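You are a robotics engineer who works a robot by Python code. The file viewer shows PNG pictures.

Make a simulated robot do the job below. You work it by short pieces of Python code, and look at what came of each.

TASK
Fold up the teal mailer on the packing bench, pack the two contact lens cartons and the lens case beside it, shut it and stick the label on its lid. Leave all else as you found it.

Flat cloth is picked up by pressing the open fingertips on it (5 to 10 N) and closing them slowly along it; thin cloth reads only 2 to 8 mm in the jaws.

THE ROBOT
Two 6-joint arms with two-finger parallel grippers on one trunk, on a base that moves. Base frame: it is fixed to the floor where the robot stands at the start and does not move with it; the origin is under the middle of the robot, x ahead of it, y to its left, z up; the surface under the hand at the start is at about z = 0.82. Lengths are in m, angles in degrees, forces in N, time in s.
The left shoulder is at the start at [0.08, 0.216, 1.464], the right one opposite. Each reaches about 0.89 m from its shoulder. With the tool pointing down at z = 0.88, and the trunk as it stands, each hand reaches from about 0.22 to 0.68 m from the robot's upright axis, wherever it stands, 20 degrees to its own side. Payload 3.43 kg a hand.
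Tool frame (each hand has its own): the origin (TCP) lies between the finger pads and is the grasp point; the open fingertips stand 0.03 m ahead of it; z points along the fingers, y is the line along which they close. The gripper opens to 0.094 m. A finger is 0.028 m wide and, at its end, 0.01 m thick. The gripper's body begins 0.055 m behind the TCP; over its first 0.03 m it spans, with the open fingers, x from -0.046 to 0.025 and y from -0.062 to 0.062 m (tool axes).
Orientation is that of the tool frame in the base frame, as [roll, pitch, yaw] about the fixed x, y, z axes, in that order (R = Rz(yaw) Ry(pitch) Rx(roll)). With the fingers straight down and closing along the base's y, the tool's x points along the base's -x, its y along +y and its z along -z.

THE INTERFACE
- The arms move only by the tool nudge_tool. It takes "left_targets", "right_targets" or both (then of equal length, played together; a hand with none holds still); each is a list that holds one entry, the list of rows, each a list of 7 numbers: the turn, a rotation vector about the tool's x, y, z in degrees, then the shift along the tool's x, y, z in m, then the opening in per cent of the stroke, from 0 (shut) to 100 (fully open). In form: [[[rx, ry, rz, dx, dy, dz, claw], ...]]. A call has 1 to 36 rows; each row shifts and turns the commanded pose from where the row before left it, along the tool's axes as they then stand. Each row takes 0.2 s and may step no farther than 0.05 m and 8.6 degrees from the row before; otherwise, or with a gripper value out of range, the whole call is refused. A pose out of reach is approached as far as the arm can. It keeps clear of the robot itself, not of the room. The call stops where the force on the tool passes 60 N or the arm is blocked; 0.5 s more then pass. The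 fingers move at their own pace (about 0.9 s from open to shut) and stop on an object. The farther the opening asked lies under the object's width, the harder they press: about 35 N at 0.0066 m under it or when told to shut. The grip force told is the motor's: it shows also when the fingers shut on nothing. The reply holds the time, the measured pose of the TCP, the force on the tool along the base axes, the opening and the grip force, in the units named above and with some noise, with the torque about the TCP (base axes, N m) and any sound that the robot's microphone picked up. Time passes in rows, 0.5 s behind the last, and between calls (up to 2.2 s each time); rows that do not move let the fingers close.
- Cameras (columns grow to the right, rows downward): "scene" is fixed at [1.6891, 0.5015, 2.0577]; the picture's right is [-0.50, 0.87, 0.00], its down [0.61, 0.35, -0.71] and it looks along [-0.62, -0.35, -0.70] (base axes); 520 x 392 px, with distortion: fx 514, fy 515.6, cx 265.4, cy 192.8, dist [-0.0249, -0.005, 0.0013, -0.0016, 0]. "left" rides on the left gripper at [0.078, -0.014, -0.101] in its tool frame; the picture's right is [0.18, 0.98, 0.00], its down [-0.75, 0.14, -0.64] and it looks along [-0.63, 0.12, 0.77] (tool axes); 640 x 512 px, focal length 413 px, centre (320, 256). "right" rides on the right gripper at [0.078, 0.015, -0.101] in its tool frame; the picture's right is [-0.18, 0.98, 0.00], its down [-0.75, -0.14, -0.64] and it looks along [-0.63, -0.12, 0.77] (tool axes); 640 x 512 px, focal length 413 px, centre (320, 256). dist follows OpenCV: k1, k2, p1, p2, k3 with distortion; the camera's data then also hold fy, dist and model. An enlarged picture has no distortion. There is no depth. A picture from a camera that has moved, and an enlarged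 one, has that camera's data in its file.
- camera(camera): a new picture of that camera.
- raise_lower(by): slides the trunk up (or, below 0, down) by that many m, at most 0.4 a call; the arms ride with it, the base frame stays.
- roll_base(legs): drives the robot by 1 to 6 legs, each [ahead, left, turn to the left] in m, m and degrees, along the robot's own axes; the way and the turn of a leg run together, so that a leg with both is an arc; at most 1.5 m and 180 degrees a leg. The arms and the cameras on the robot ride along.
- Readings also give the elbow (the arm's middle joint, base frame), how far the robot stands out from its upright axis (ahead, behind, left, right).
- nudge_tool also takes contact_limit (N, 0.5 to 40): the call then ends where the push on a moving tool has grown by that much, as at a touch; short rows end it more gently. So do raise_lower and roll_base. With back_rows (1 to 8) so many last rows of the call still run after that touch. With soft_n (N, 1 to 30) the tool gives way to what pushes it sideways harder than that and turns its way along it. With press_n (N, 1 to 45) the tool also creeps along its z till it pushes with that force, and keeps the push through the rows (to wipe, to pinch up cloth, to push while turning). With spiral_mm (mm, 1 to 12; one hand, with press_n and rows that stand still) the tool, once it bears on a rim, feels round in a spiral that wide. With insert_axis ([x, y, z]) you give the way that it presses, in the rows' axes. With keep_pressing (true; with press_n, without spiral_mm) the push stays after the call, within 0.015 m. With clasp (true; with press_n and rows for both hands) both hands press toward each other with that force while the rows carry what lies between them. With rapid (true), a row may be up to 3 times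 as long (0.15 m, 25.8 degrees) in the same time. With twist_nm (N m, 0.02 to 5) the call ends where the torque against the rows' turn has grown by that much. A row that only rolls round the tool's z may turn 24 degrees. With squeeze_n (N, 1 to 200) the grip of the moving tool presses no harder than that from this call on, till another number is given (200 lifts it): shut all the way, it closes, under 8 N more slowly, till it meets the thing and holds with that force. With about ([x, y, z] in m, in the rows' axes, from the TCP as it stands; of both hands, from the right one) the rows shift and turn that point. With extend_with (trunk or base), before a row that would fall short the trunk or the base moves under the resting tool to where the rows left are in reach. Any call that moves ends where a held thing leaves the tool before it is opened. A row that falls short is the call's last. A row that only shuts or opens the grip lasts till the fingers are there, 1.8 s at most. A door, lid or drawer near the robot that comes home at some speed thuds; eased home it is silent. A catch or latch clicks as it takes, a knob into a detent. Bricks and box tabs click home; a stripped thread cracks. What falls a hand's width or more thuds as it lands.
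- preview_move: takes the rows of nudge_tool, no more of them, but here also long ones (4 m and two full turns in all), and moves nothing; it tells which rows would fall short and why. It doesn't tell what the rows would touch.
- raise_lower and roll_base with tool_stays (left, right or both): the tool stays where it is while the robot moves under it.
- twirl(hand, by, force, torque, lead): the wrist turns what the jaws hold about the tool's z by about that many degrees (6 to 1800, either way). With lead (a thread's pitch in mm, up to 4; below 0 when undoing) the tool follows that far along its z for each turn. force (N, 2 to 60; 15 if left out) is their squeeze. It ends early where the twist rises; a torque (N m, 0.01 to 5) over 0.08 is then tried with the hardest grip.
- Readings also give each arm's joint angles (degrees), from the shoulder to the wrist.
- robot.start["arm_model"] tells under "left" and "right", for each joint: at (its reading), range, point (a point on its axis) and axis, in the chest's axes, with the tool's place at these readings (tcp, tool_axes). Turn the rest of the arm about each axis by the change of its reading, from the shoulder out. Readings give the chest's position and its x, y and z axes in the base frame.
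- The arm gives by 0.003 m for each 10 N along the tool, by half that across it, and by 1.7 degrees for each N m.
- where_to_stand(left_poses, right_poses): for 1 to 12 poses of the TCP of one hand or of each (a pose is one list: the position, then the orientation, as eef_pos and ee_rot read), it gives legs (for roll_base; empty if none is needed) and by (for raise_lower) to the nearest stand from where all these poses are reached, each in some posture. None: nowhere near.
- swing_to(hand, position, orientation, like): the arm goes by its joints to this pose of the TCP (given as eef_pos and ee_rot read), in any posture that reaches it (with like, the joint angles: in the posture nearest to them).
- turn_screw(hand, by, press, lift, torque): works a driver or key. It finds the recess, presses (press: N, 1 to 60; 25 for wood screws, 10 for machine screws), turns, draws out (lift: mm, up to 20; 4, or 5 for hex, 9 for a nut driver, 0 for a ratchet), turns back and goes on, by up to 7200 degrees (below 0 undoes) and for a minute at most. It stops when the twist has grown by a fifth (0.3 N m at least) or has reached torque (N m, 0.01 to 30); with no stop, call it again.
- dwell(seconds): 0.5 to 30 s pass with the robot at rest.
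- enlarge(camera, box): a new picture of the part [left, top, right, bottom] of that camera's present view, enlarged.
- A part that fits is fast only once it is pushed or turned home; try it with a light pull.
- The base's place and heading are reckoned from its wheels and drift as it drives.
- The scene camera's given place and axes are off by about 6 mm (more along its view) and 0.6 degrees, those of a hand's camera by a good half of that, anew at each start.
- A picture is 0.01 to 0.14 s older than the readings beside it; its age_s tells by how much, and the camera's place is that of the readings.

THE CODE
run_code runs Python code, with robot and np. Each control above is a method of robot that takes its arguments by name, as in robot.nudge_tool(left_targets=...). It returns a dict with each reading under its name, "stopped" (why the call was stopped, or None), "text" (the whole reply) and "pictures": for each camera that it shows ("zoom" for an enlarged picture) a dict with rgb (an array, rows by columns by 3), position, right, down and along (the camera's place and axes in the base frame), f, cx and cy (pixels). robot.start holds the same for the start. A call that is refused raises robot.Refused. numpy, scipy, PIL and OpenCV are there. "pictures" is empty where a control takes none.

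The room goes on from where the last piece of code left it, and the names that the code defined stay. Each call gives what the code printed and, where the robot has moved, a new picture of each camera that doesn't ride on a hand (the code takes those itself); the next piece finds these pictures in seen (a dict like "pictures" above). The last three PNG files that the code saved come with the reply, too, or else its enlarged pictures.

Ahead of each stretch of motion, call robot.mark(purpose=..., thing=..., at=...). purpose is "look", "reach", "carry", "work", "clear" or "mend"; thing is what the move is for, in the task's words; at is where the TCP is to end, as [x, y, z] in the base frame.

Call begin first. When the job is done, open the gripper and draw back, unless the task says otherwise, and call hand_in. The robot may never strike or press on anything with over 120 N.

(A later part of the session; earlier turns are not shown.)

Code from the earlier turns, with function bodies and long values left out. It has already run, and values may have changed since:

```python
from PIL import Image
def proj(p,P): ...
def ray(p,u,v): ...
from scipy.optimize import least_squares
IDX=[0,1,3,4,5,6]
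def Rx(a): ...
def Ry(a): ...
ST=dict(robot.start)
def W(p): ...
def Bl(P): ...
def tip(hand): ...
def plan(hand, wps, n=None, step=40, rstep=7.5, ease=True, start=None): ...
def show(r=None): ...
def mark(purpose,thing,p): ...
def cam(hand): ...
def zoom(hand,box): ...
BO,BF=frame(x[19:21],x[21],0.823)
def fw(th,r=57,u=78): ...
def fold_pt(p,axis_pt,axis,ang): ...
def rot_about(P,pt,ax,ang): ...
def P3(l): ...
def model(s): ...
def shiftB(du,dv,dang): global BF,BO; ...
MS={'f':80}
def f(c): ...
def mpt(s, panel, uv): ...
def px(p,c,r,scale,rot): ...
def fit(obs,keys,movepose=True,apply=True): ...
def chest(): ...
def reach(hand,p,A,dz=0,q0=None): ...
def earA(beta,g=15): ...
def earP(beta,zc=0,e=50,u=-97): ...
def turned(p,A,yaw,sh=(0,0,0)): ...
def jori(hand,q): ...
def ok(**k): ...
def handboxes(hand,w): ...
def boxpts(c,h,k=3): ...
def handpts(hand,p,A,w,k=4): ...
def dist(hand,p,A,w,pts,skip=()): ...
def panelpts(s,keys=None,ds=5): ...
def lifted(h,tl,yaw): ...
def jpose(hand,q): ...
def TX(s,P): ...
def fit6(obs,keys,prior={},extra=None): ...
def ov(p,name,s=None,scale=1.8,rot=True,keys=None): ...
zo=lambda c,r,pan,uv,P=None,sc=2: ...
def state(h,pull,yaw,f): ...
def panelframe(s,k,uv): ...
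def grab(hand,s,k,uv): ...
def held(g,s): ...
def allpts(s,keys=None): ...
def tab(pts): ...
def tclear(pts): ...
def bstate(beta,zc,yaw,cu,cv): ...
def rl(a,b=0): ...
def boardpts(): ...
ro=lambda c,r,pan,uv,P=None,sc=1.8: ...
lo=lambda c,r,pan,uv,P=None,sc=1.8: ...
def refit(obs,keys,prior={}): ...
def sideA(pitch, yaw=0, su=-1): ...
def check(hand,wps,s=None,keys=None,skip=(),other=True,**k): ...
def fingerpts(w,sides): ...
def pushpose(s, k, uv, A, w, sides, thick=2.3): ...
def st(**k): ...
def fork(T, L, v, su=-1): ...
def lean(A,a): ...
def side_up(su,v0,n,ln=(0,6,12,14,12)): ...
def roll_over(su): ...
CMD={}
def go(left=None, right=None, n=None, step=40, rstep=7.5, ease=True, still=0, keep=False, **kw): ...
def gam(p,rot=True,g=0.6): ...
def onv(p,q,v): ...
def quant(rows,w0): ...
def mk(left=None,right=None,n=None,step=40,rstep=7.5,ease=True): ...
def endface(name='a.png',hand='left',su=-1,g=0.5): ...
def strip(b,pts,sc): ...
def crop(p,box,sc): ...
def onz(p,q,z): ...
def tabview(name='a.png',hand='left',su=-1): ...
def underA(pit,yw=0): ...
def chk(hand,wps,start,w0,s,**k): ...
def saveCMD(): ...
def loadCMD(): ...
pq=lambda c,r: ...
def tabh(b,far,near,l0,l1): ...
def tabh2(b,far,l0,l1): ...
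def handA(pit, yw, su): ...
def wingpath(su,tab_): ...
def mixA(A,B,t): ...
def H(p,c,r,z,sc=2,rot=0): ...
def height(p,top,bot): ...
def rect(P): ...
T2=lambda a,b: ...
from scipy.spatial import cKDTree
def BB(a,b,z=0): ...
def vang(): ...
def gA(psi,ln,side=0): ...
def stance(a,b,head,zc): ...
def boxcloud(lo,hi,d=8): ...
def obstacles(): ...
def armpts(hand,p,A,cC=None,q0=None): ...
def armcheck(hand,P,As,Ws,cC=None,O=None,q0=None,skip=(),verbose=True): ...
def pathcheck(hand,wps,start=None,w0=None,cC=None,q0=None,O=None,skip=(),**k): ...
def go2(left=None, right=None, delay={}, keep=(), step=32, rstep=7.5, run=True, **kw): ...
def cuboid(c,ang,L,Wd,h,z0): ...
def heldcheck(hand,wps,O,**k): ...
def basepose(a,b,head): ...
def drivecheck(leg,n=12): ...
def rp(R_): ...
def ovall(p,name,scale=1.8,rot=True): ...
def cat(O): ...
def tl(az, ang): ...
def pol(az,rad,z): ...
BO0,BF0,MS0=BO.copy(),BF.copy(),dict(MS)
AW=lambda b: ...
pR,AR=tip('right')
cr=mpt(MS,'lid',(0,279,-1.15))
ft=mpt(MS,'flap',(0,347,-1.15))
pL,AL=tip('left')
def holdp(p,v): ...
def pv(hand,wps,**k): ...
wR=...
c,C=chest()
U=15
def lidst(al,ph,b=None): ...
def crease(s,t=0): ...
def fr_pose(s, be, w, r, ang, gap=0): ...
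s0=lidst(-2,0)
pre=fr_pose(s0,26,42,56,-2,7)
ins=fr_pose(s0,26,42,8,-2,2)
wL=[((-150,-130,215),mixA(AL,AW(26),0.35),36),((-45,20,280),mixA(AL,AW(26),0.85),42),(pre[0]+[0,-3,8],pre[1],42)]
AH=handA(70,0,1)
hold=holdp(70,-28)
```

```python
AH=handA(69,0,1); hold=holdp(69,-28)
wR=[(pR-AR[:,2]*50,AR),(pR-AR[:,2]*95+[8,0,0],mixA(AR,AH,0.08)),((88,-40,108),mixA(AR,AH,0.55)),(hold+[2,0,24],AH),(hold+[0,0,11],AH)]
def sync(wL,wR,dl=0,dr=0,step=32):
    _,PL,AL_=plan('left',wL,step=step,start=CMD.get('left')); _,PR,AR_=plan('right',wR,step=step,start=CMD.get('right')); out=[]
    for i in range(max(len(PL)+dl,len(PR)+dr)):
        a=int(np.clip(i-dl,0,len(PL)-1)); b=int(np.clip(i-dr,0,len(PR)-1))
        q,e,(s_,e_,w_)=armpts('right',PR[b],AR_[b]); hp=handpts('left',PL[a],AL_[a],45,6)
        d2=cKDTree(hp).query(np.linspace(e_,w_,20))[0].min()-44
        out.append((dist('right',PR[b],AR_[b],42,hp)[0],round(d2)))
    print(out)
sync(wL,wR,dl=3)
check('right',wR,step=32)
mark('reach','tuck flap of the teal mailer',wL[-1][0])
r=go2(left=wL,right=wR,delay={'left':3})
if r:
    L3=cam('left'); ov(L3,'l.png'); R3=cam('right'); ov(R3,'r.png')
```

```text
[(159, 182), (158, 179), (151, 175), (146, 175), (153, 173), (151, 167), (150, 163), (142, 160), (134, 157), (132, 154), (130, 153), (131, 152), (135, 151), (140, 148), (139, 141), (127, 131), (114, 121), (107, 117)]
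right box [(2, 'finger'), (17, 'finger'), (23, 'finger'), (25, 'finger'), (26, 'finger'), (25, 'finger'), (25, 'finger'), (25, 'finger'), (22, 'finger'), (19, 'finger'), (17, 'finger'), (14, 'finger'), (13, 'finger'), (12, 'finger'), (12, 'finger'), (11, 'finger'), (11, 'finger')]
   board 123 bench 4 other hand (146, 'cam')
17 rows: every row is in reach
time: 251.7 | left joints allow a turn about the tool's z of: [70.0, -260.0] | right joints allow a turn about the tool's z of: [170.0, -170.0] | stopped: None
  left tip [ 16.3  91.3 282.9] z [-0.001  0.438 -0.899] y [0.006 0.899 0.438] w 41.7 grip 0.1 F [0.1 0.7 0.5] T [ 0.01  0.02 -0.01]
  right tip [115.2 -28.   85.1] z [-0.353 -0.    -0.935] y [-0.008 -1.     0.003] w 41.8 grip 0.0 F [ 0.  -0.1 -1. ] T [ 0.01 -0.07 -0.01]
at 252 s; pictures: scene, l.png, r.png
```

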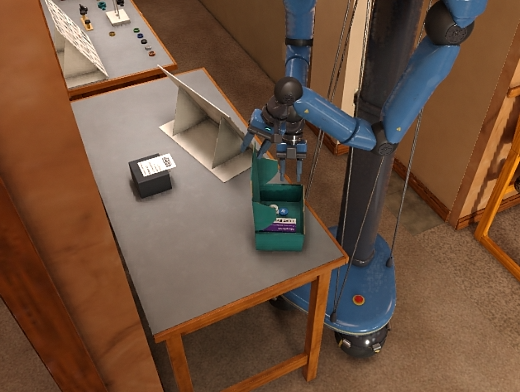

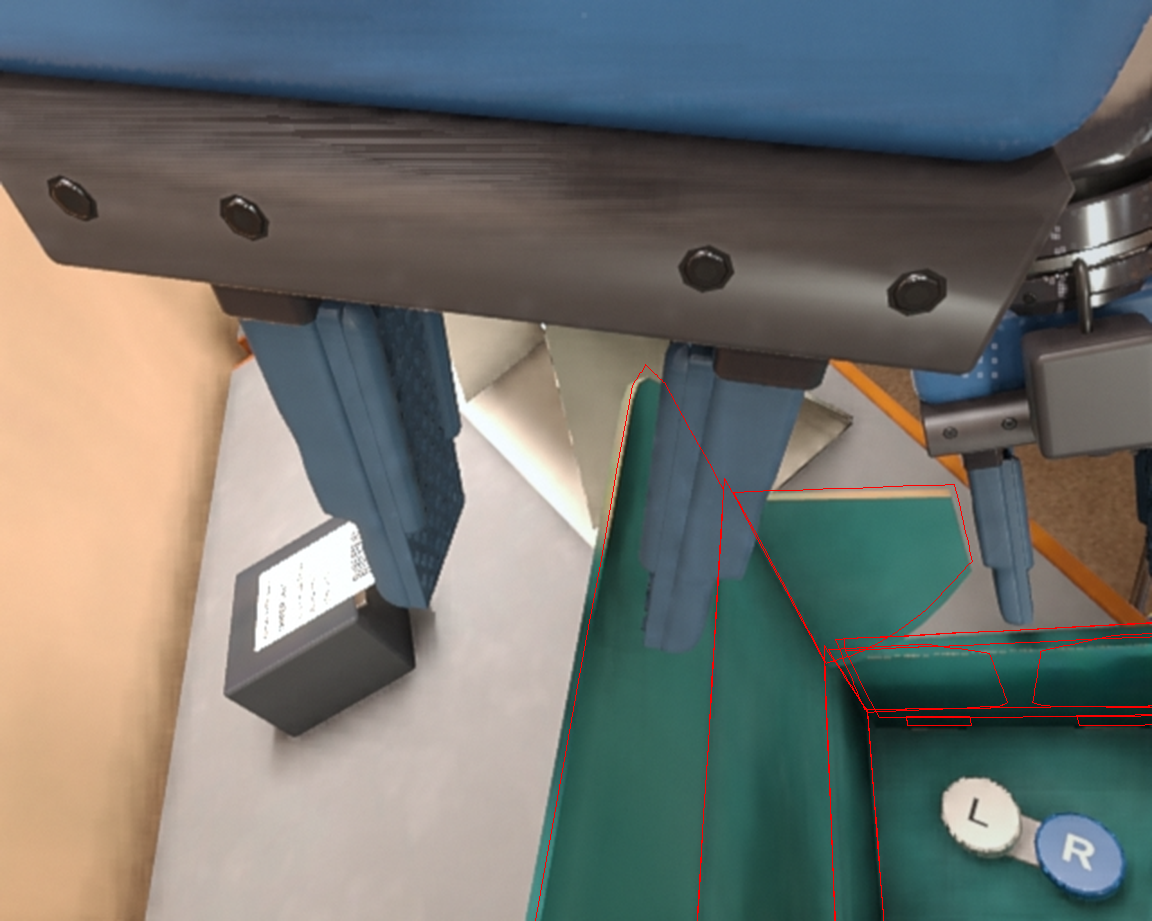

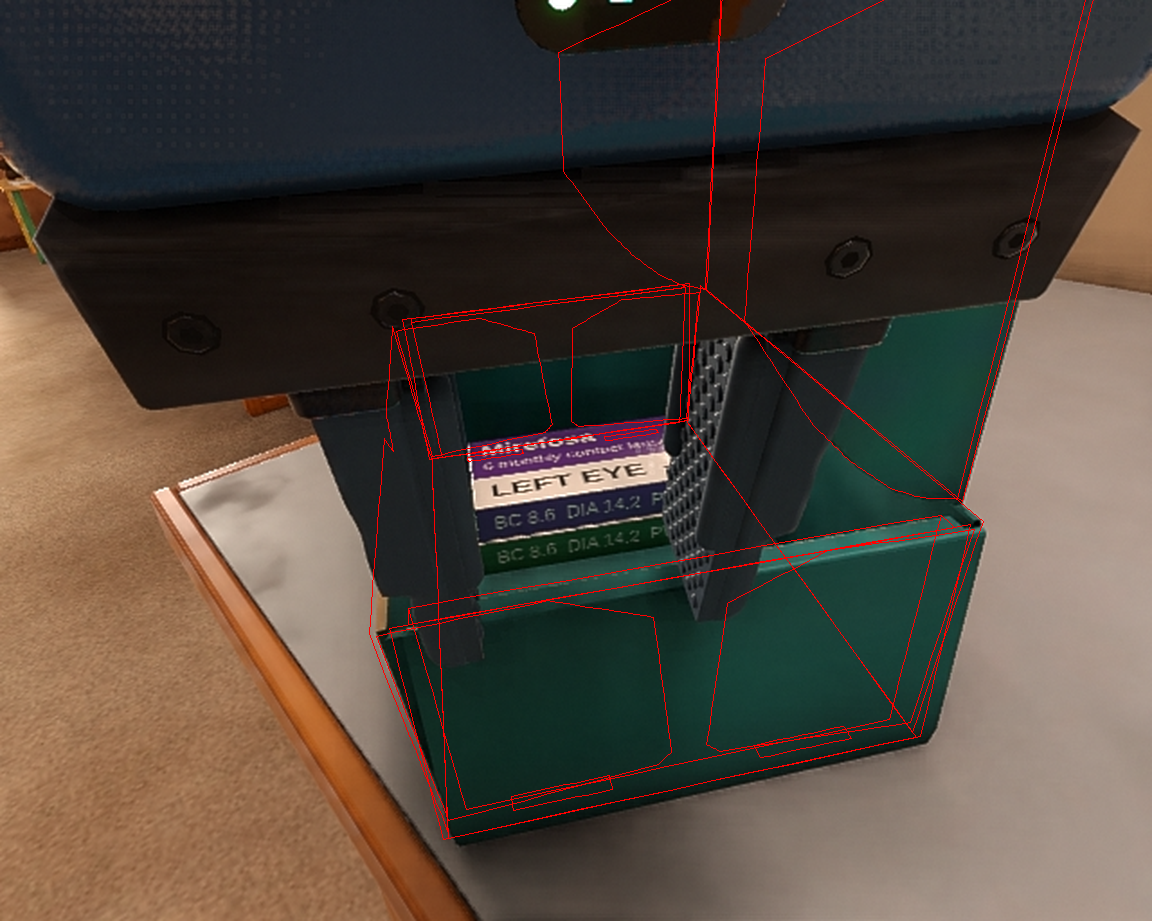

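```python
mark('reach','tuck flap of the teal mailer',ins[0])
wR=[(hold+[-0.5,0,0],AH),(hold+[-1.5,0,-9],AH)]
wL=[(pre[0]+[0,0,-10],pre[1],42),(ins[0]+[0,-1,-1],ins[1],42)]
check('left',wL,step=15)
r=go(left=wL,right=wR,n=6,keep=True,still=2)
CMD.pop('left',None)
L3=cam('left'); ov(L3,'l.png'); R3=cam('right'); ov(R3,'r.png')
```

```text
left box [(10, 'finger'), (9, 'finger'), (7, 'finger'), (5, 'finger'), (3, 'finger'), (4, 'finger')]
   board 190 bench 215 other hand (88, 'box')
time: 253.9 | left joints allow a turn about the tool's z of: [70.0, -260.0] | right joints allow a turn about the tool's z of: [170.0, -170.0] | stopped: None
  left tip [ 13.6  96.2 224.7] z [-0.005  0.438 -0.899] y [-0.002  0.899  0.438] w 41.7 grip 0.1 F [-0.   1.   0.4] T [ 0.02 -0.02 -0.02]
  right tip [113.4 -28.2  71.9] z [-0.375 -0.001 -0.927] y [ 0.002 -1.    -0.   ] w 41.3 grip 0.1 F [ 4.4  3.6 15.6] T [-0.16  0.19  0.02]
at 254 s; pictures: scene, l.png, r.png
```

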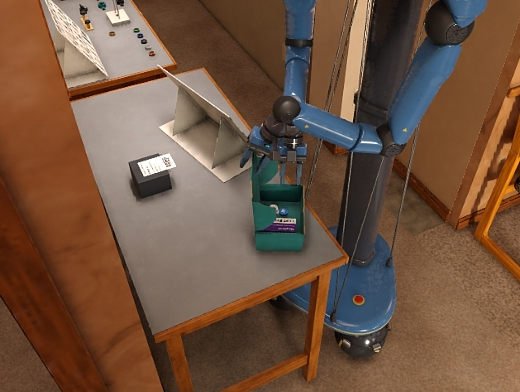

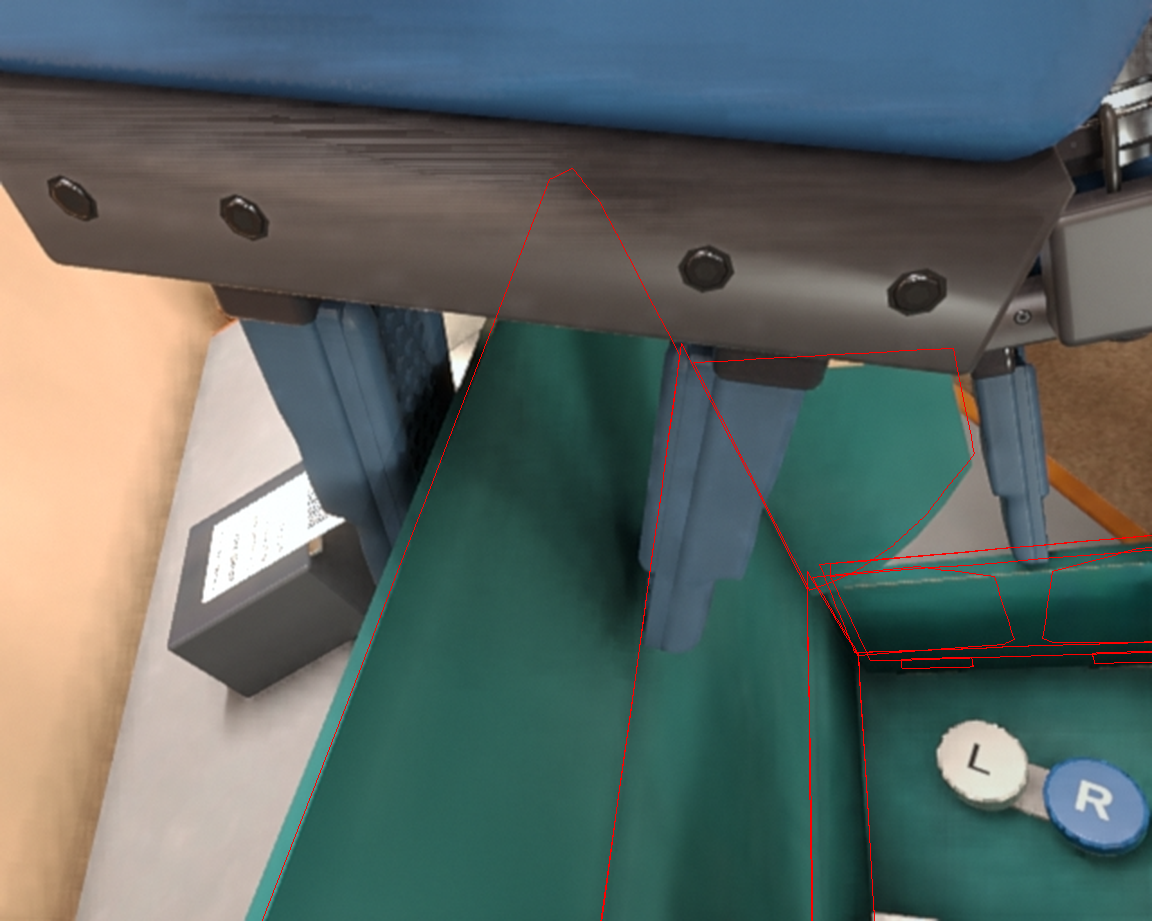

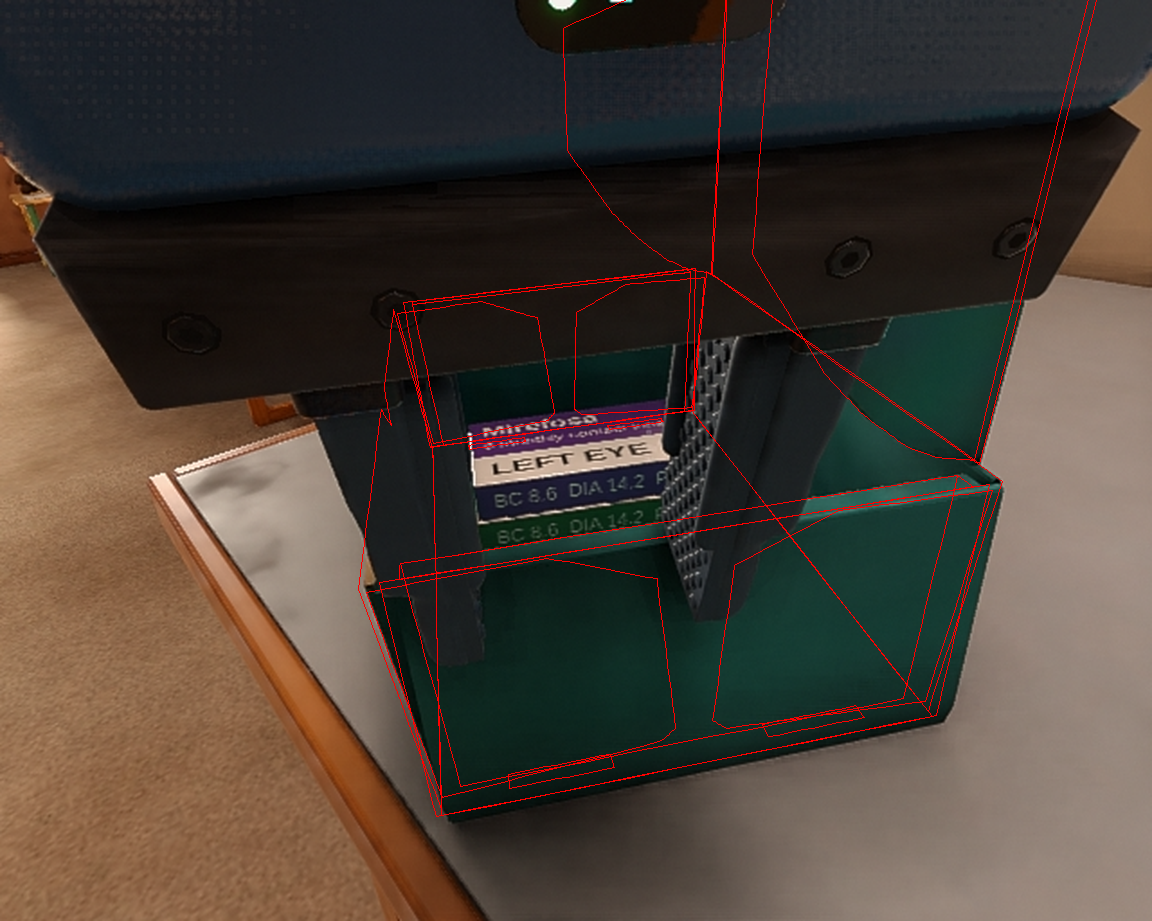

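```python
s0=lidst(-2,0)
def fp(be,w,r,ang,gap): 
    p,A,w=fr_pose(s0,be,w,r,ang,gap); return (p+[0,0,-1.5],A,w)
wL=[fp(37,34,7.5,11,0),fp(48,26,7.5,27,0),fp(59,18,7.5,46,0.5),fp(70,10,7.5,66,1),fp(81,10,7.5,77,1.2),fp(92,10,7.5,88,1.2)]
wR=[(hold+[-1.2,0.6,-12],AH)]
print([np.round(w[0],1) for w in wL])
pathcheck('left',wL,step=32,O={'w':allpts(MS,['wl','wr','sl','sr','f'])})
_,PL,AL_=plan('left',wL,step=32); pr_,Ar_=tip('right')
print([dist('right',pr_,Ar_,42,handpts('left',p,A,30,6)) for p,A in zip(PL,AL_)])
mark('work','tuck flap of the teal mailer',wL[-1][0])
r=go2(left=wL,right=wR,keep=('right','left'),rstep=6.5)
if r:
    s1=lidst(-2,90); L3=cam('left'); ov(L3,'l.png',s1); Z=zoom('scene',[225,140,335,270]); ov(Z,'z.png',s1,scale=2,rot=False)
```

```text
[array([ 15. ,  92.4, 225.7]), array([ 15. ,  85.6, 224.5]), array([ 15. ,  79.2, 220.7]), array([ 15. ,  74.7, 215. ]), array([ 15. ,  73.5, 213.6]), array([ 15. ,  72.6, 212.2])]
10 rows left err 34@10 q [ -49  -18  102    2  -92 -172] [-45   8 117  82  -7 -95] end [ -47  -18  102   82   -7 -172] {'hand-w': (53, 10, 'box')}
[(94, 'wrist'), (91, 'wrist'), (86, 'wrist'), (82, 'wrist'), (77, 'wrist'), (71, 'box'), (64, 'box'), (59, 'box'), (54, 'box'), (49, 'box'), (47, 'box')]
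12 rows: left hand would fall short: row 11, 12 (row 11: joint 6 at its end (1 is at the shoulder); short by 0.006 m and 7.0 degrees; another posture of the arm reaches the last pose; with extend_with the robot looks for a place from which the rows are in reach)
at 254 s; pictures: scene
```

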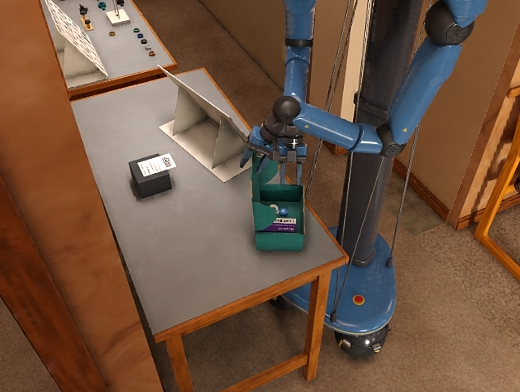

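```python
def fold(bmax): return [fp(37,34,7.5,11,0),fp(48,26,7.5,27,0),fp(59,17,7.5,46,0.5),fp(70,8.3,7.5,68,1.2),fp(bmax,8.3,7.5,bmax-2,1.7)]
for bm in(80,83,86):
    wL=fold(bm); pathcheck('left',wL,step=32,O={'w':allpts(MS,['wl','wr','sl','sr','f'])}); print(pv('left',wL,rstep=6.5))
# skewed in the flap's plane
for sk in(-8,8):
    wL=fold(90); wL=[(p,A@Ry(sk*min(1,(i+1)/4)),w) for i,(p,A,w) in enumerate(wL)]; print(sk,np.round(wL[-1][1][:,2],2)); pathcheck('left',wL,step=32,O={'w':allpts(MS,['wl','wr','sl','sr','f'])}); print(pv('left',wL,rstep=6.5))
print(Bl(np.array(ST['left_elbow'])),ST['left_joint angles'])
```

```text
9 rows left err 0@4 q [ -49  -18  103    2  -92 -155] [-45   8 117  64 -11 -95] end [ -45  -18  103   64  -11 -155] {'hand-w': (60, 9, 'box')}
every row is in reach
9 rows left err 4@9 q [ -49  -18  102    2  -92 -172] [-46   8 117  81 -10 -95] end [ -46  -18  102   81  -10 -172] {'hand-w': (58, 9, 'box')}
every row is in reach
10 rows left err 14@10 q [ -49  -18  102    2  -92 -172] [-46   8 117  81  -9 -95] end [ -46  -18  102   81   -9 -172] {'hand-w': (56, 10, 'box')}
left hand would fall short: row 11 (row 11: joint 6 at its end (1 is at the shoulder); short by 0.004 m and 4.0 degrees; another posture of the arm reaches the last pose; with extend_with the robot looks for a place from which the rows are in reach)
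-8 [ 0.14  0.99 -0.  ]
10 rows left err 32@10 q [ -49  -17  102    2  -92 -172] [-38   8 116  81 -23 -95] end [ -39  -17  102   81  -23 -172] {'hand-w': (44, 10, 'cam')}
left hand would fall short: row 10, 11 (row 10: joint 6 at its end (1 is at the shoulder); short by 0.005 m and 6.0 degrees; another posture of the arm reaches the last pose; with extend_with the robot looks for a place from which the rows are in reach)
8 [-0.14  0.99 -0.  ]
10 rows left err 0@4 q [ -54  -18   95 -155  -92  -95] [-49   8 117   2  -8  66] end [ -54  -17   95 -155  -14   66] {'hand-w': (40, 10, 'box')}
left hand would fall short: row 10 (row 10: the arm can't take that pose from this posture; short by 0.004 m and 5.0 degrees; another posture of the arm reaches the last pose; with extend_with the robot looks for a place from which the rows are in reach)
[  45.51579914 -303.53633602  319.7       ] [-49.5, 7.9, 0.0, 110.1, 2.5, -92.0, -95.2]
at 254 s; pictures: scene
```

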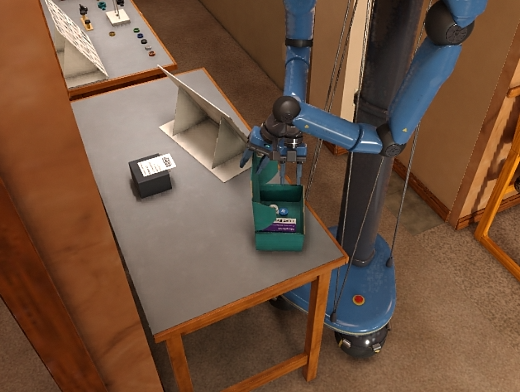

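```python
wL=fold(81); wR=[(hold+[-1.2,0.6,-12],AH)]
mark('work','tuck flap of the teal mailer',wL[-1][0])
r=go2(left=wL,right=wR,keep=('right','left'),rstep=6.5)
if r:
    s1=lidst(-2,81); L3=cam('left'); ov(L3,'l.png',s1); Z=zoom('scene',[225,140,335,270]); ov(Z,'z.png',s1,scale=2,rot=False)
print(ST['left_joint angles'])
```

```text
10 rows: every row is in reach
time: 256.3 | left joints allow a turn about the tool's z of: [10.0, -330.0] | right joints allow a turn about the tool's z of: [170.0, -170.0] | stopped: None
  left tip [ 15.2  71.6 213.5] z [ 0.002  0.987 -0.16 ] y [-0.005  0.16   0.987] w 8.6 grip 5.0 F [-0.5 -1.3  1.4] T [-0.11  0.01  0.03]
  right tip [113.4 -28.4  71.8] z [-0.381  0.002 -0.925] y [-0.004 -1.    -0.   ] w 41.3 grip 0.1 F [ 2.5  3.1 22.2] T [-0.14  0.36 -0.22]
[-45.6, -18.4, 0.0, 102.9, 68.3, -10.8, -159.2]
at 256 s; pictures: scene, l.png, z.png
```

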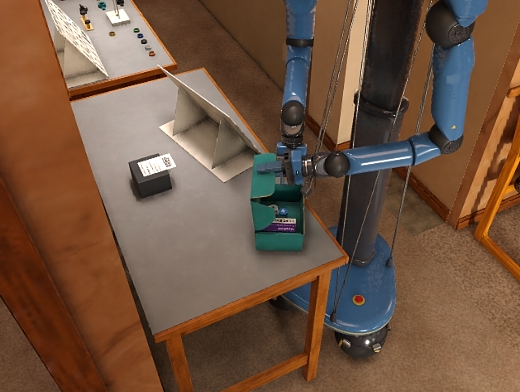

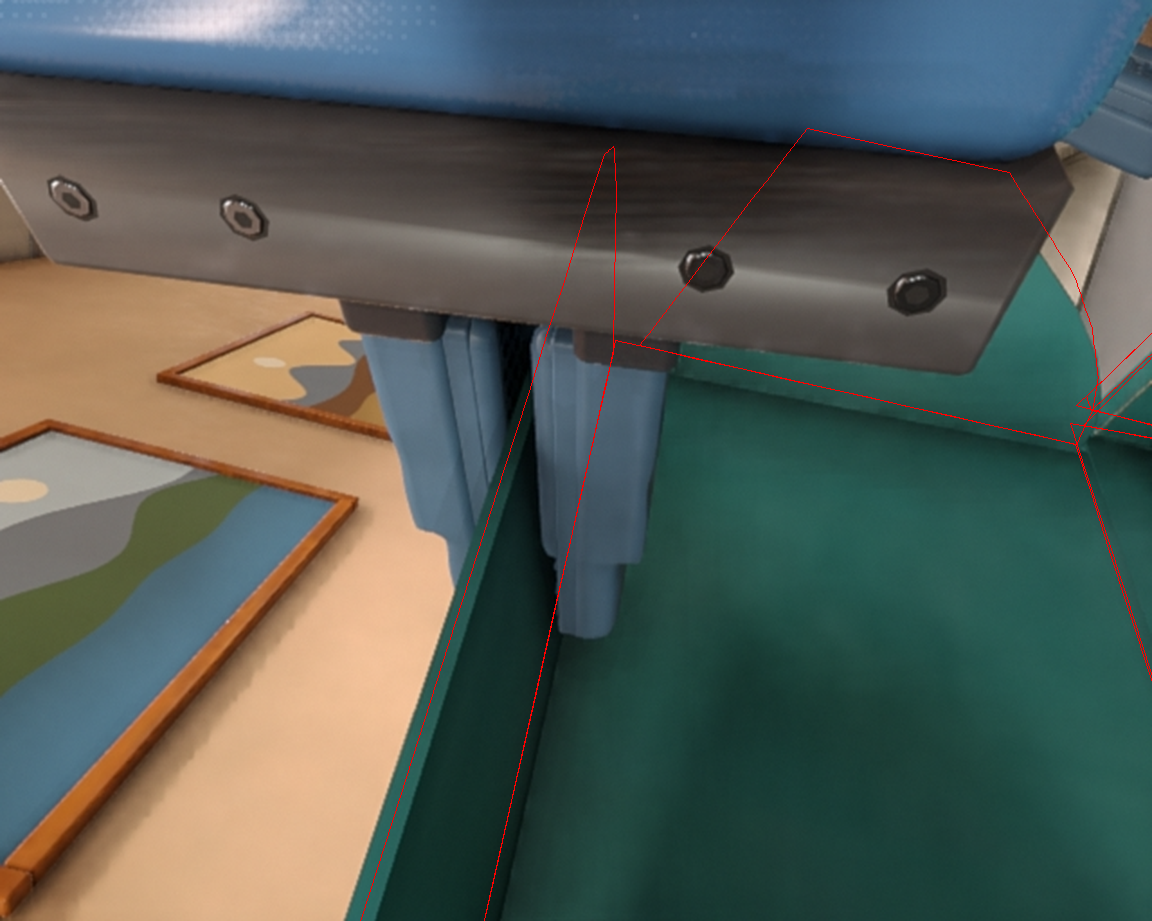

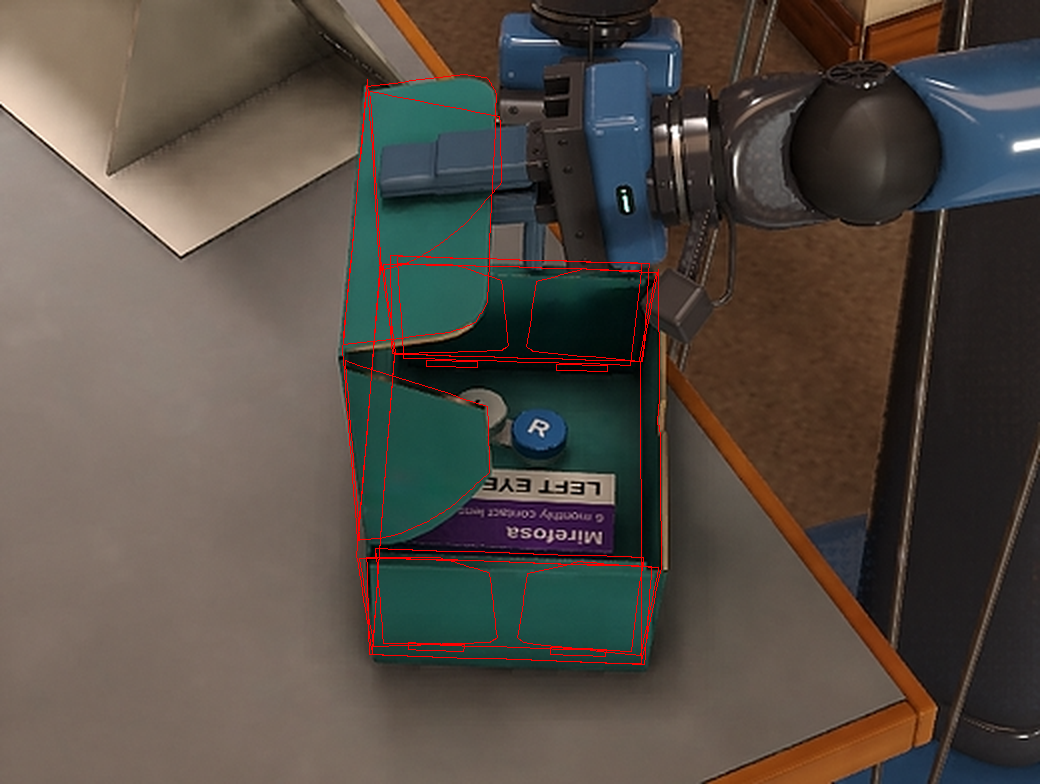

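```python
Rsh=BF@BF0.T; Osh=BO.copy()
def zs(box=[225,140,335,270]):
    p=dict(zoom('scene',box)); p['position']=Osh+Rsh@(np.array(p['position'])-BO0)
    for k in('right','down','along'): p[k]=Rsh@np.array(p[k])
    return p
def midp(be,w,r,ang):
    a=np.radians(ang); return (crease(s0)+r*np.array([0,-np.sin(a),np.cos(a)])+[0,0,-2],AW(be),w)
def fq(be,w,r,ang,gap): 
    p,A,w=fr_pose(s0,be,w,r,ang,gap); return (p+[0,0,-2],A,w)
wL=[midp(70,34,14,66),fq(58,50,42,48,19),fq(45,50,72,48,11),fq(36,50,84,48,-6),fq(28,50,72,48,-26),fq(24,50,50,48,-24)]
print([np.round(w[0],1) for w in wL])
for al,ph in[(-2,50),(-2,44),(3,54),(-4,48)]:
    s=lidst(al,ph); rows,P,A=plan('left',wL,step=22,rstep=6.5,start=CMD['left']); ws=[8.3]+[r_[6]*.94 for r_ in rows]
    pts=allpts(s,['flap','lid','wl','wr'])-[0,0,2]
    print(al,ph,[dist('left',p,a,w,pts)[0] for p,a,w in zip(P,A,ws)])
pathcheck('left',wL,step=22,rstep=6.5,O={'w':allpts(MS,['wl','wr','sl','sr','f'])}); print(pv('left',wL,step=22,rstep=6.5))
```

```text
[array([ 15. ,  67.5, 213.3]), array([ 15. ,  49.6, 242.8]), array([ 15. ,  37.1, 265.3]), array([ 15. ,  42.1, 283. ]), array([ 15. ,  66.2, 286.9]), array([ 15. ,  82. , 269.1])]
-2 50 [-4, -6, -8, 2, 19, 17, 14, 11, 17, 16, 18, 15]
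-2 44 [-5, -4, -7, -4, 15, 23, 21, 16, 16, 12, 12, 9]
3 54 [-7, -7, 2, 13, 7, 1, -4, 4, 18, 30, 35, 30]
-4 48 [-4, -4, -8, -4, 15, 24, 22, 19, 20, 15, 11, 8]
11 rows left err 0@4 q [ -49  -18  102    3 -103 -164] [-45  10 130  73 -10 -95] end [ -49   10  116    3 -103  -95] {'hand-w': (59, 0, 'box')}
every row is in reach
at 256 s; pictures: scene
```

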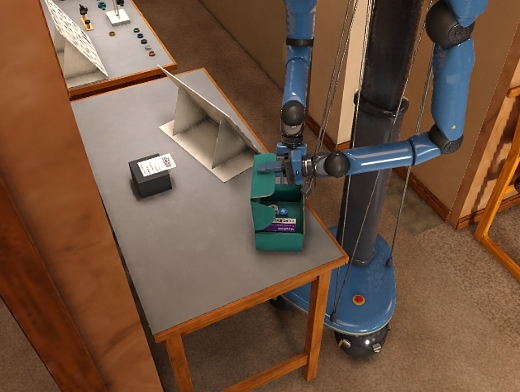

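```python
wL=[midp(71,50,14,68),fq(58,50,44,48,21),fq(45,50,77,48,14),fq(36,50,89,48,-5),fq(28,50,76,48,-24),fq(25,50,50,48,-22)]
mark('work','tuck flap of the teal mailer',wL[-1][0])
r=go2(left=wL,step=21,rstep=6.5)
s1=lidst(-2,50); L3=cam('left'); ov(L3,'l.png',s1); Z=zs(); ov(Z,'z.png',s1,scale=2,rot=False); print(CMD.keys())
```

```text
11 rows: every row is in reach
time: 259.6 | left joints allow a turn about the tool's z of: [70.0, -260.0] | stopped: None
  left tip [ 15.3  80.8 268.6] z [ 0.007  0.421 -0.907] y [0.002 0.907 0.421] w 49.5 grip 0.0 F [-0.4 -0.1  0.3] T [-0.    0.01 -0.01]
  right tip [113.3 -28.3  71.8] z [-0.381  0.001 -0.925] y [-0.003 -1.    -0.   ] w 41.4 grip 0.2 F [ 2.6  1.3 21.2] T [-0.15  0.33 -0.17]
dict_keys(['right'])
at 260 s; pictures: scene, l.png, z.png
```

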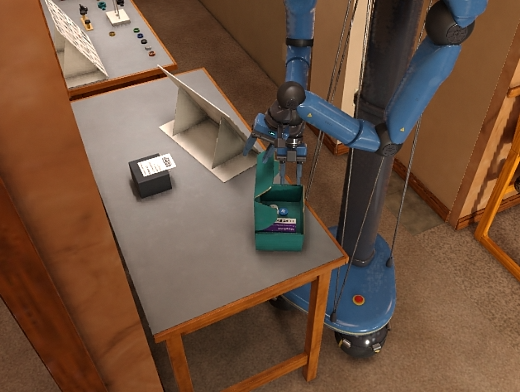

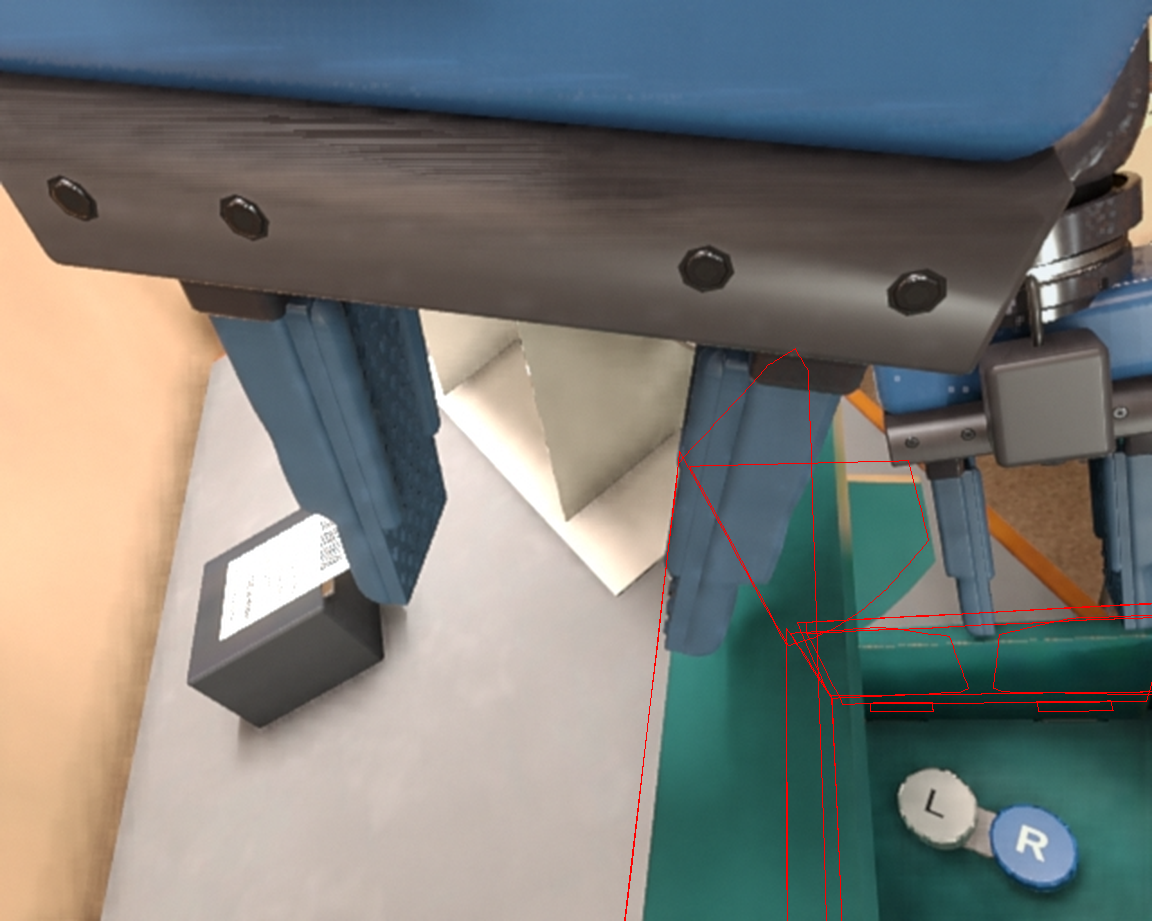

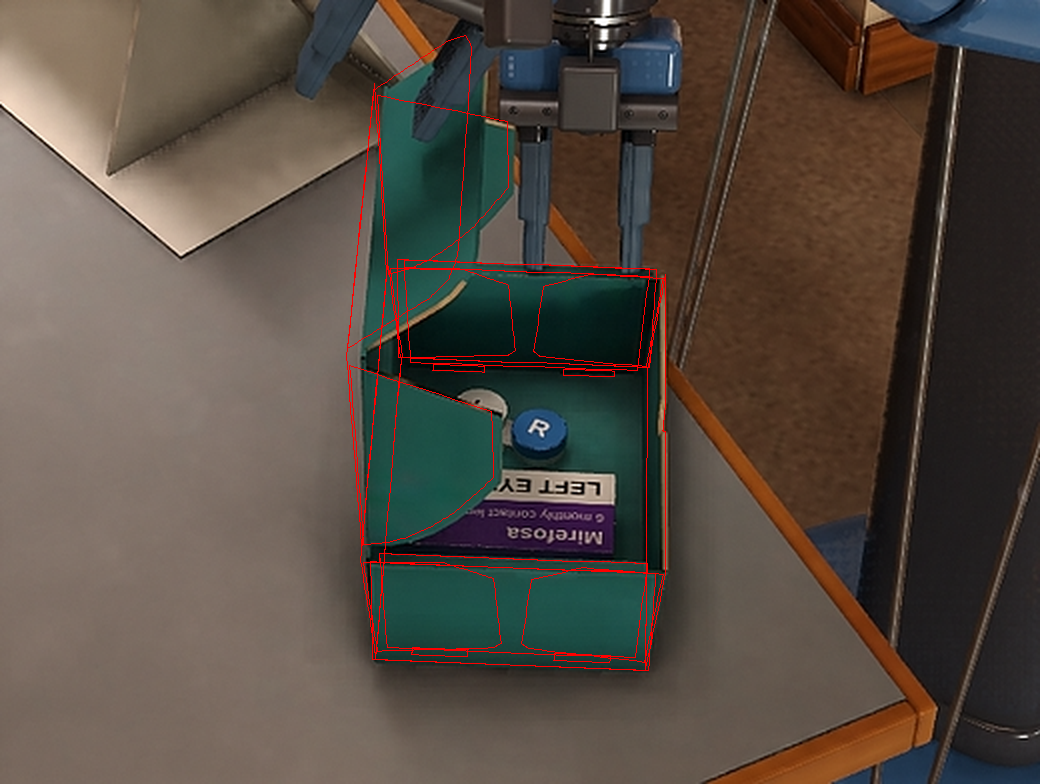

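```python
def fitlid(lines,pts,x0,bfree=False):
    # lines: (picture,pixel,panel,(v_flat,t)) edges along u; pts: (picture,pixel,panel,uv)
    def f(x):
        s=lidst(x[0],x[1],x[2] if bfree else None); res=[]
        for p,q,pan,(vv,t) in lines:
            P=mpt(s,pan,(0,vv,t))[1:]; d=(BF.T@ray(p,*q))[1:]; d/=np.linalg.norm(d); o=Bl(p['position'])[1:]; res.append(d[0]*(P-o)[1]-d[1]*(P-o)[0])
        for p,q,pan,uv in pts:
            P=W(mpt(s,pan,uv)); res+=list((proj(p,P)-q)*((P-p['position'])@p['along'])/p['f']*1000*0.6)
        if bfree: res.append((x[2]-85)/4)
        return np.array(res)
    r=least_squares(f,x0+([85] if bfree else [])); print(np.round(r.x,1),'res',np.round(r.fun,1)); return r.x
x=fitlid([lo(643,920,'flap',(279,-2.3)),lo(662,650,'flap',(279,-2.3)),lo(877,920,'flap',(347,0)),lo(851,540,'flap',(347,0))],[zo(365,352,'flap',(-93,279,-1)),zo(467,281,'flap',(-75,347,-1)),zo(503,418,'wl',(-164.5,248,-1)),zo(514,126,'wr',(164.5,248,-1))],[2,50],True)
def forkp(al,ph,be,r=42,w=50,b=None):
    s=lidst(al,ph,b); A=AW(be); return (pushpose(s,'flap',(U,279+r),A,w,(-1,))+[0,0,-2],A,w)
for al,ph,be in[(2,50,25),(14,58,25),(28,72,28),(41,86,33),(52,95,38),(58,98,40),(63,98,41),(68,95,41),(72,92,41)]:
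    p,A,w=forkp(al,ph,be); s=lidst(al,ph); F=fingerpts(w,(1,))@A.T+p+[0,0,2]; o,E=panelframe(s,'lid',(0,279)); Lc=(F-o)@E
    i=np.argmax(Lc[:,2]); F2=fingerpts(w,(-1,))@A.T+p; pts=allpts(s,['f'])
    print(al,ph,be,np.round(p,1),'upper finger over lid %.1f at %.0f from crease'%(-Lc[i,2]-2.3,-Lc[i,1]),'front wall',cKDTree(pts).query(F2)[0].min().round(),'holder',dist('right',*tip('right'),42,handpts('left',p,A,w,6)),'tip',np.round(mpt(s,'flap',(0,347,-2.3))[1:]))
```

```text
[ 1.  50.9 83.2] res [ 1.4 -1.  -1.1 -0.9 -2.5 -1.1  1.6 -5.7 -1.4  0.2 -0.4 -0.1 -0.5]
2 50 25 [ 15.   67.6 250.2] upper finger over lid -16.4 at -130 from crease front wall 198.0 holder (101, 'wrist') tip [ 19. 253.]
14 58 25 [ 15.   30.5 232.5] upper finger over lid -1.3 at -119 from crease front wall 164.0 holder (88, 'box') tip [-21. 229.]
28 72 28 [ 15.   -3.8 201.2] upper finger over lid 10.5 at -101 from crease front wall 121.0 holder (77, 'box') tip [-55. 184.]
41 86 33 [ 15.  -23.4 167.3] upper finger over lid 9.5 at 2 from crease front wall 80.0 holder (68, 'wrist') tip [-68. 138.]
52 95 38 [ 15.  -33.5 140.6] upper finger over lid 7.9 at 13 from crease front wall 50.0 holder (64, 'wrist') tip [-69. 102.]
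58 98 40 [ 15.  -37.1 126.4] upper finger over lid 6.9 at 19 from crease front wall 34.0 holder (63, 'box') tip [-68.  85.]
63 98 41 [ 15.  -40.1 115. ] upper finger over lid 5.6 at 22 from crease front wall 22.0 holder (62, 'box') tip [-69.  73.]
68 95 41 [ 15.  -43.7 103.8] upper finger over lid 3.6 at 24 from crease front wall 10.0 holder (61, 'box') tip [-71.  61.]
72 92 41 [ 15.  -46.3  94.7] upper finger over lid 1.9 at 25 from crease front wall 1.0 holder (61, 'body') tip [-73.  52.]
at 260 s; pictures: none, as the robot has not moved
```

```python
path=[(1,51,25),(14,56,25),(28,69,28),(41,84,33),(51,94,38),(56,97,39.5)]
wL=[forkp(*a) for a in path]
pathcheck('left',wL,step=20,O={'w':allpts(MS,['sl','sr','f'])})
mark('work','lid of the teal mailer',wL[-1][0])
r=go2(left=wL,step=18,keep=('left',),contact_limit=11)
s1=lidst(56,97); L3=cam('left'); ov(L3,'l.png',s1); R3=cam('right'); ov(R3,'r.png',s1); Z=zs(); ov(Z,'z.png',s1,scale=2,rot=False)
```

```text
11 rows left err 0@10 q [ -49  -24  117    3 -102 -104] [-44   9 125   9 -55 -95] end [ -44  -24  118    9  -55 -104] {'hand-w': (37, 11, 'finger')}
12 rows: every row is in reach
time: 266.8 | left joints allow a turn about the tool's z of: [70.0, -270.0] | stopped in row 10 (left hand): the force on the tool changed by as much as was asked; the commanded pose now lies on the row's line, as far along as the tool got | stopped: stopped in row 10 (left hand): the force on the tool changed by as much as was asked; the commanded pose now lies on the row's line, as far along as the tool got
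  left tip [ 14.4 -23.9 173. ] z [-0.003  0.561 -0.828] y [0.001 0.828 0.561] w 50.3 grip 0.5 F [-0.4 -2.7  5.2] T [ 0.16  0.04 -0.01]
  right tip [113.1 -28.3  72.3] z [-0.383  0.001 -0.924] y [ 0.002 -1.    -0.002] w 41.8 grip 0.1 F [0.5 0.4 0.5] T [-0.04  0.02  0.03]
at 267 s; pictures: scene, l.png, r.png, z.png
```

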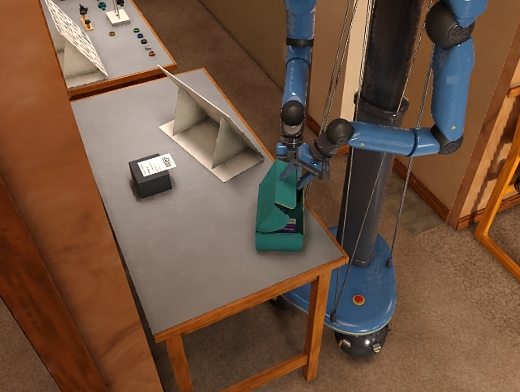

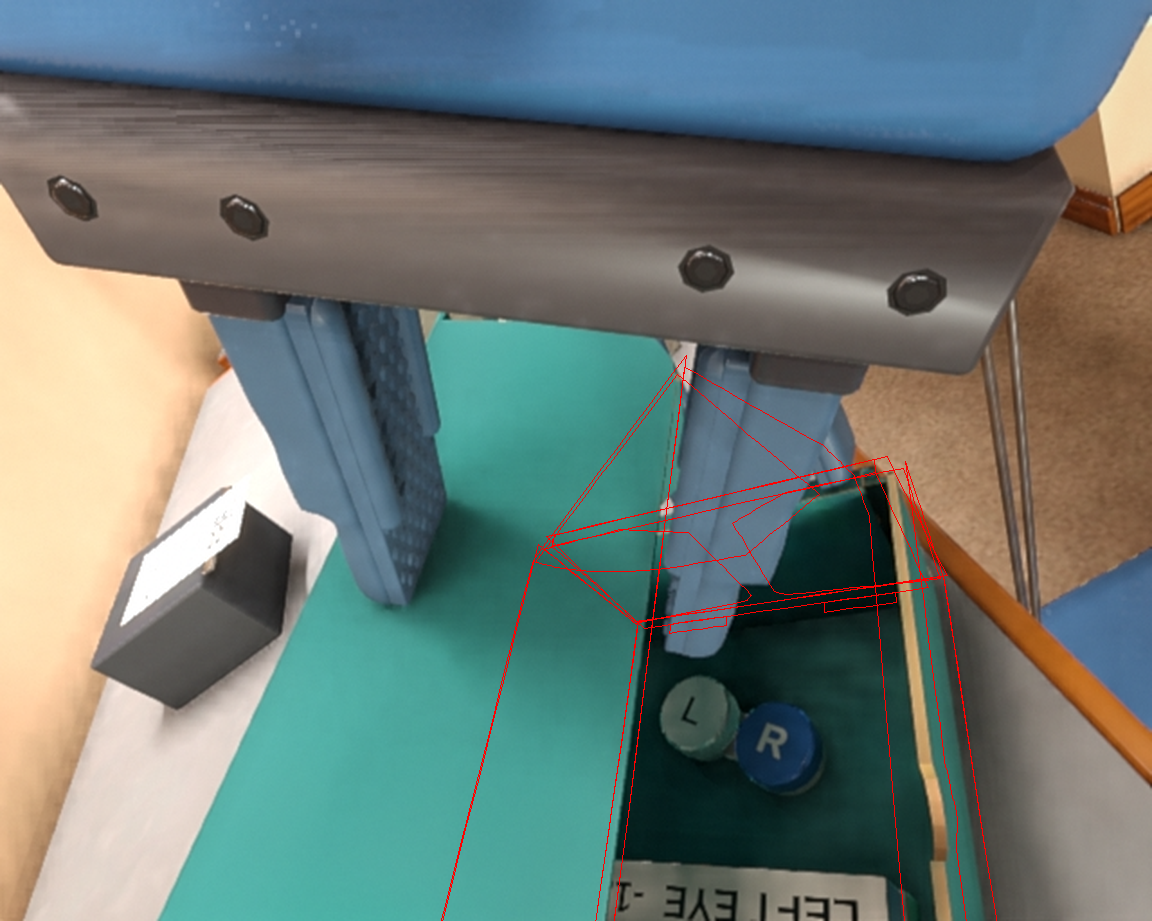

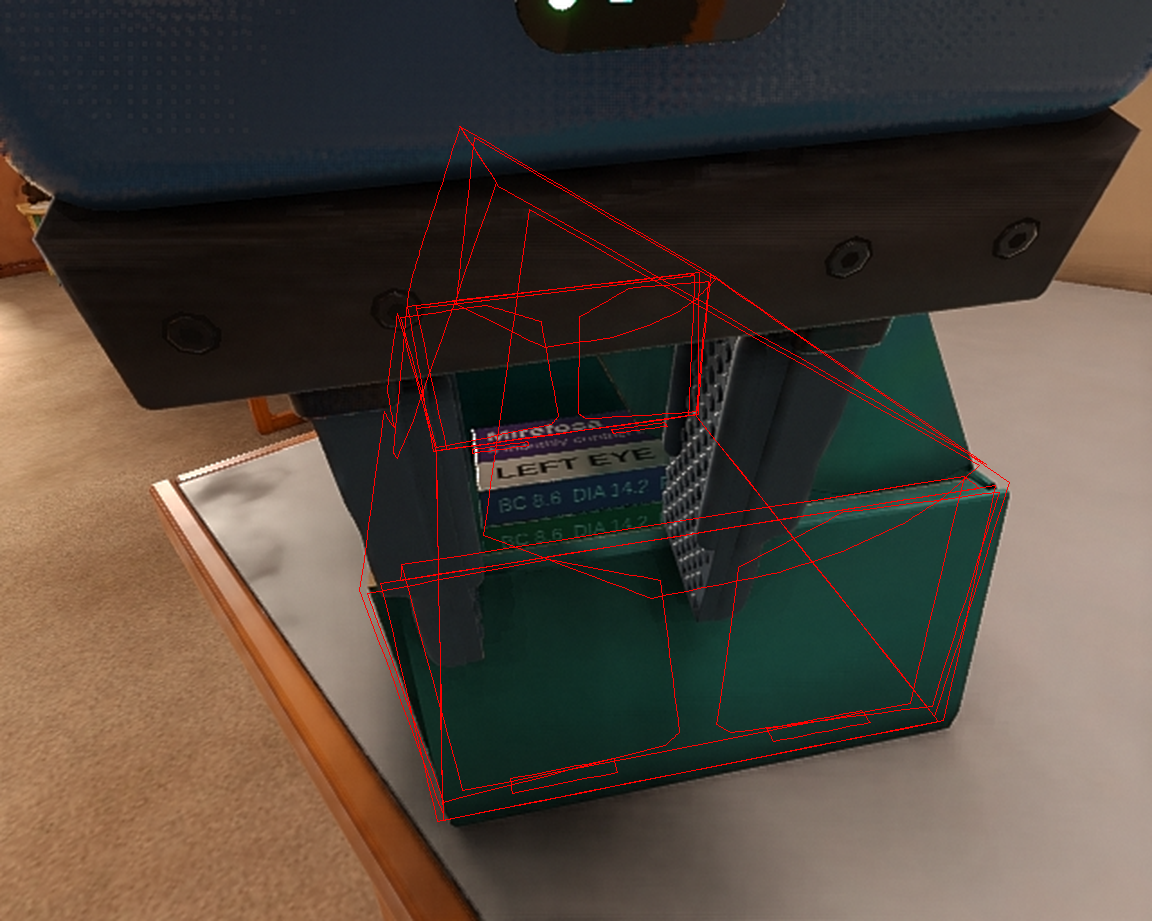

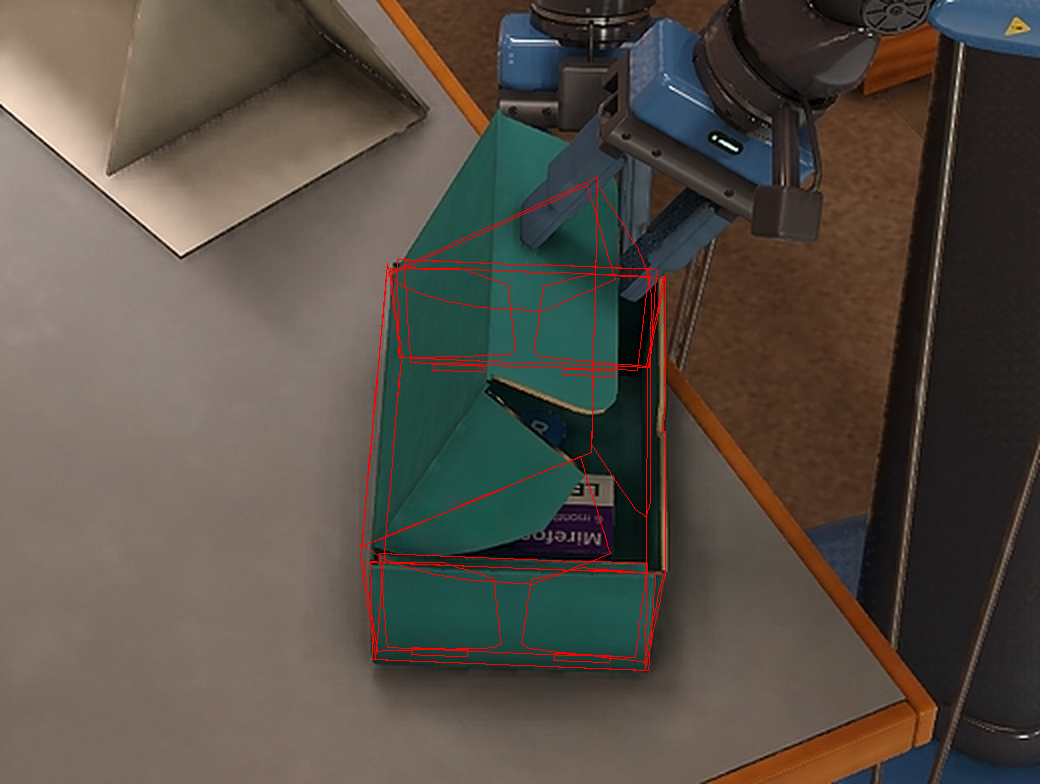

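```python
CMD.clear()
x=fitlid([lo(160,920,'flap',(279,-2.3)),lo(335,545,'flap',(279,-2.3)),lo(607,920,'flap',(347,-2.3))],[zo(491,379,'flap',(-93,279,-1)),zo(585,474,'wl',(-164.5,248,-1)),zo(545,529,'wl',(-164.5,202,-1)),zo(373,547,'lid',(-98,144.5,-1)),zo(499,112,'lid',(98,279,-1))],[26,80],True)
s1=lidst(*x)
Q=zs([258,212,298,242]); Image.fromarray(gam(Q,False)).resize((1040,784),Image.LANCZOS).save('q.png')
Q2=zoom('right',[70,190,230,318]); Image.fromarray(gam(Q2,True,0.5)).resize((1200,960),Image.LANCZOS).save('q2.png')
ov(Z,'z.png',s1,scale=2,rot=False)
```

```text
[25.3 85.2 88.2] res [-0.7 -0.4  0.1 -0.3 -2.2  0.4 -0.9 -0.5 -0.7 -1.4 -0.3  1.  -1.8  0.8]
at 267 s; pictures: q.png, q2.png, z.png
```

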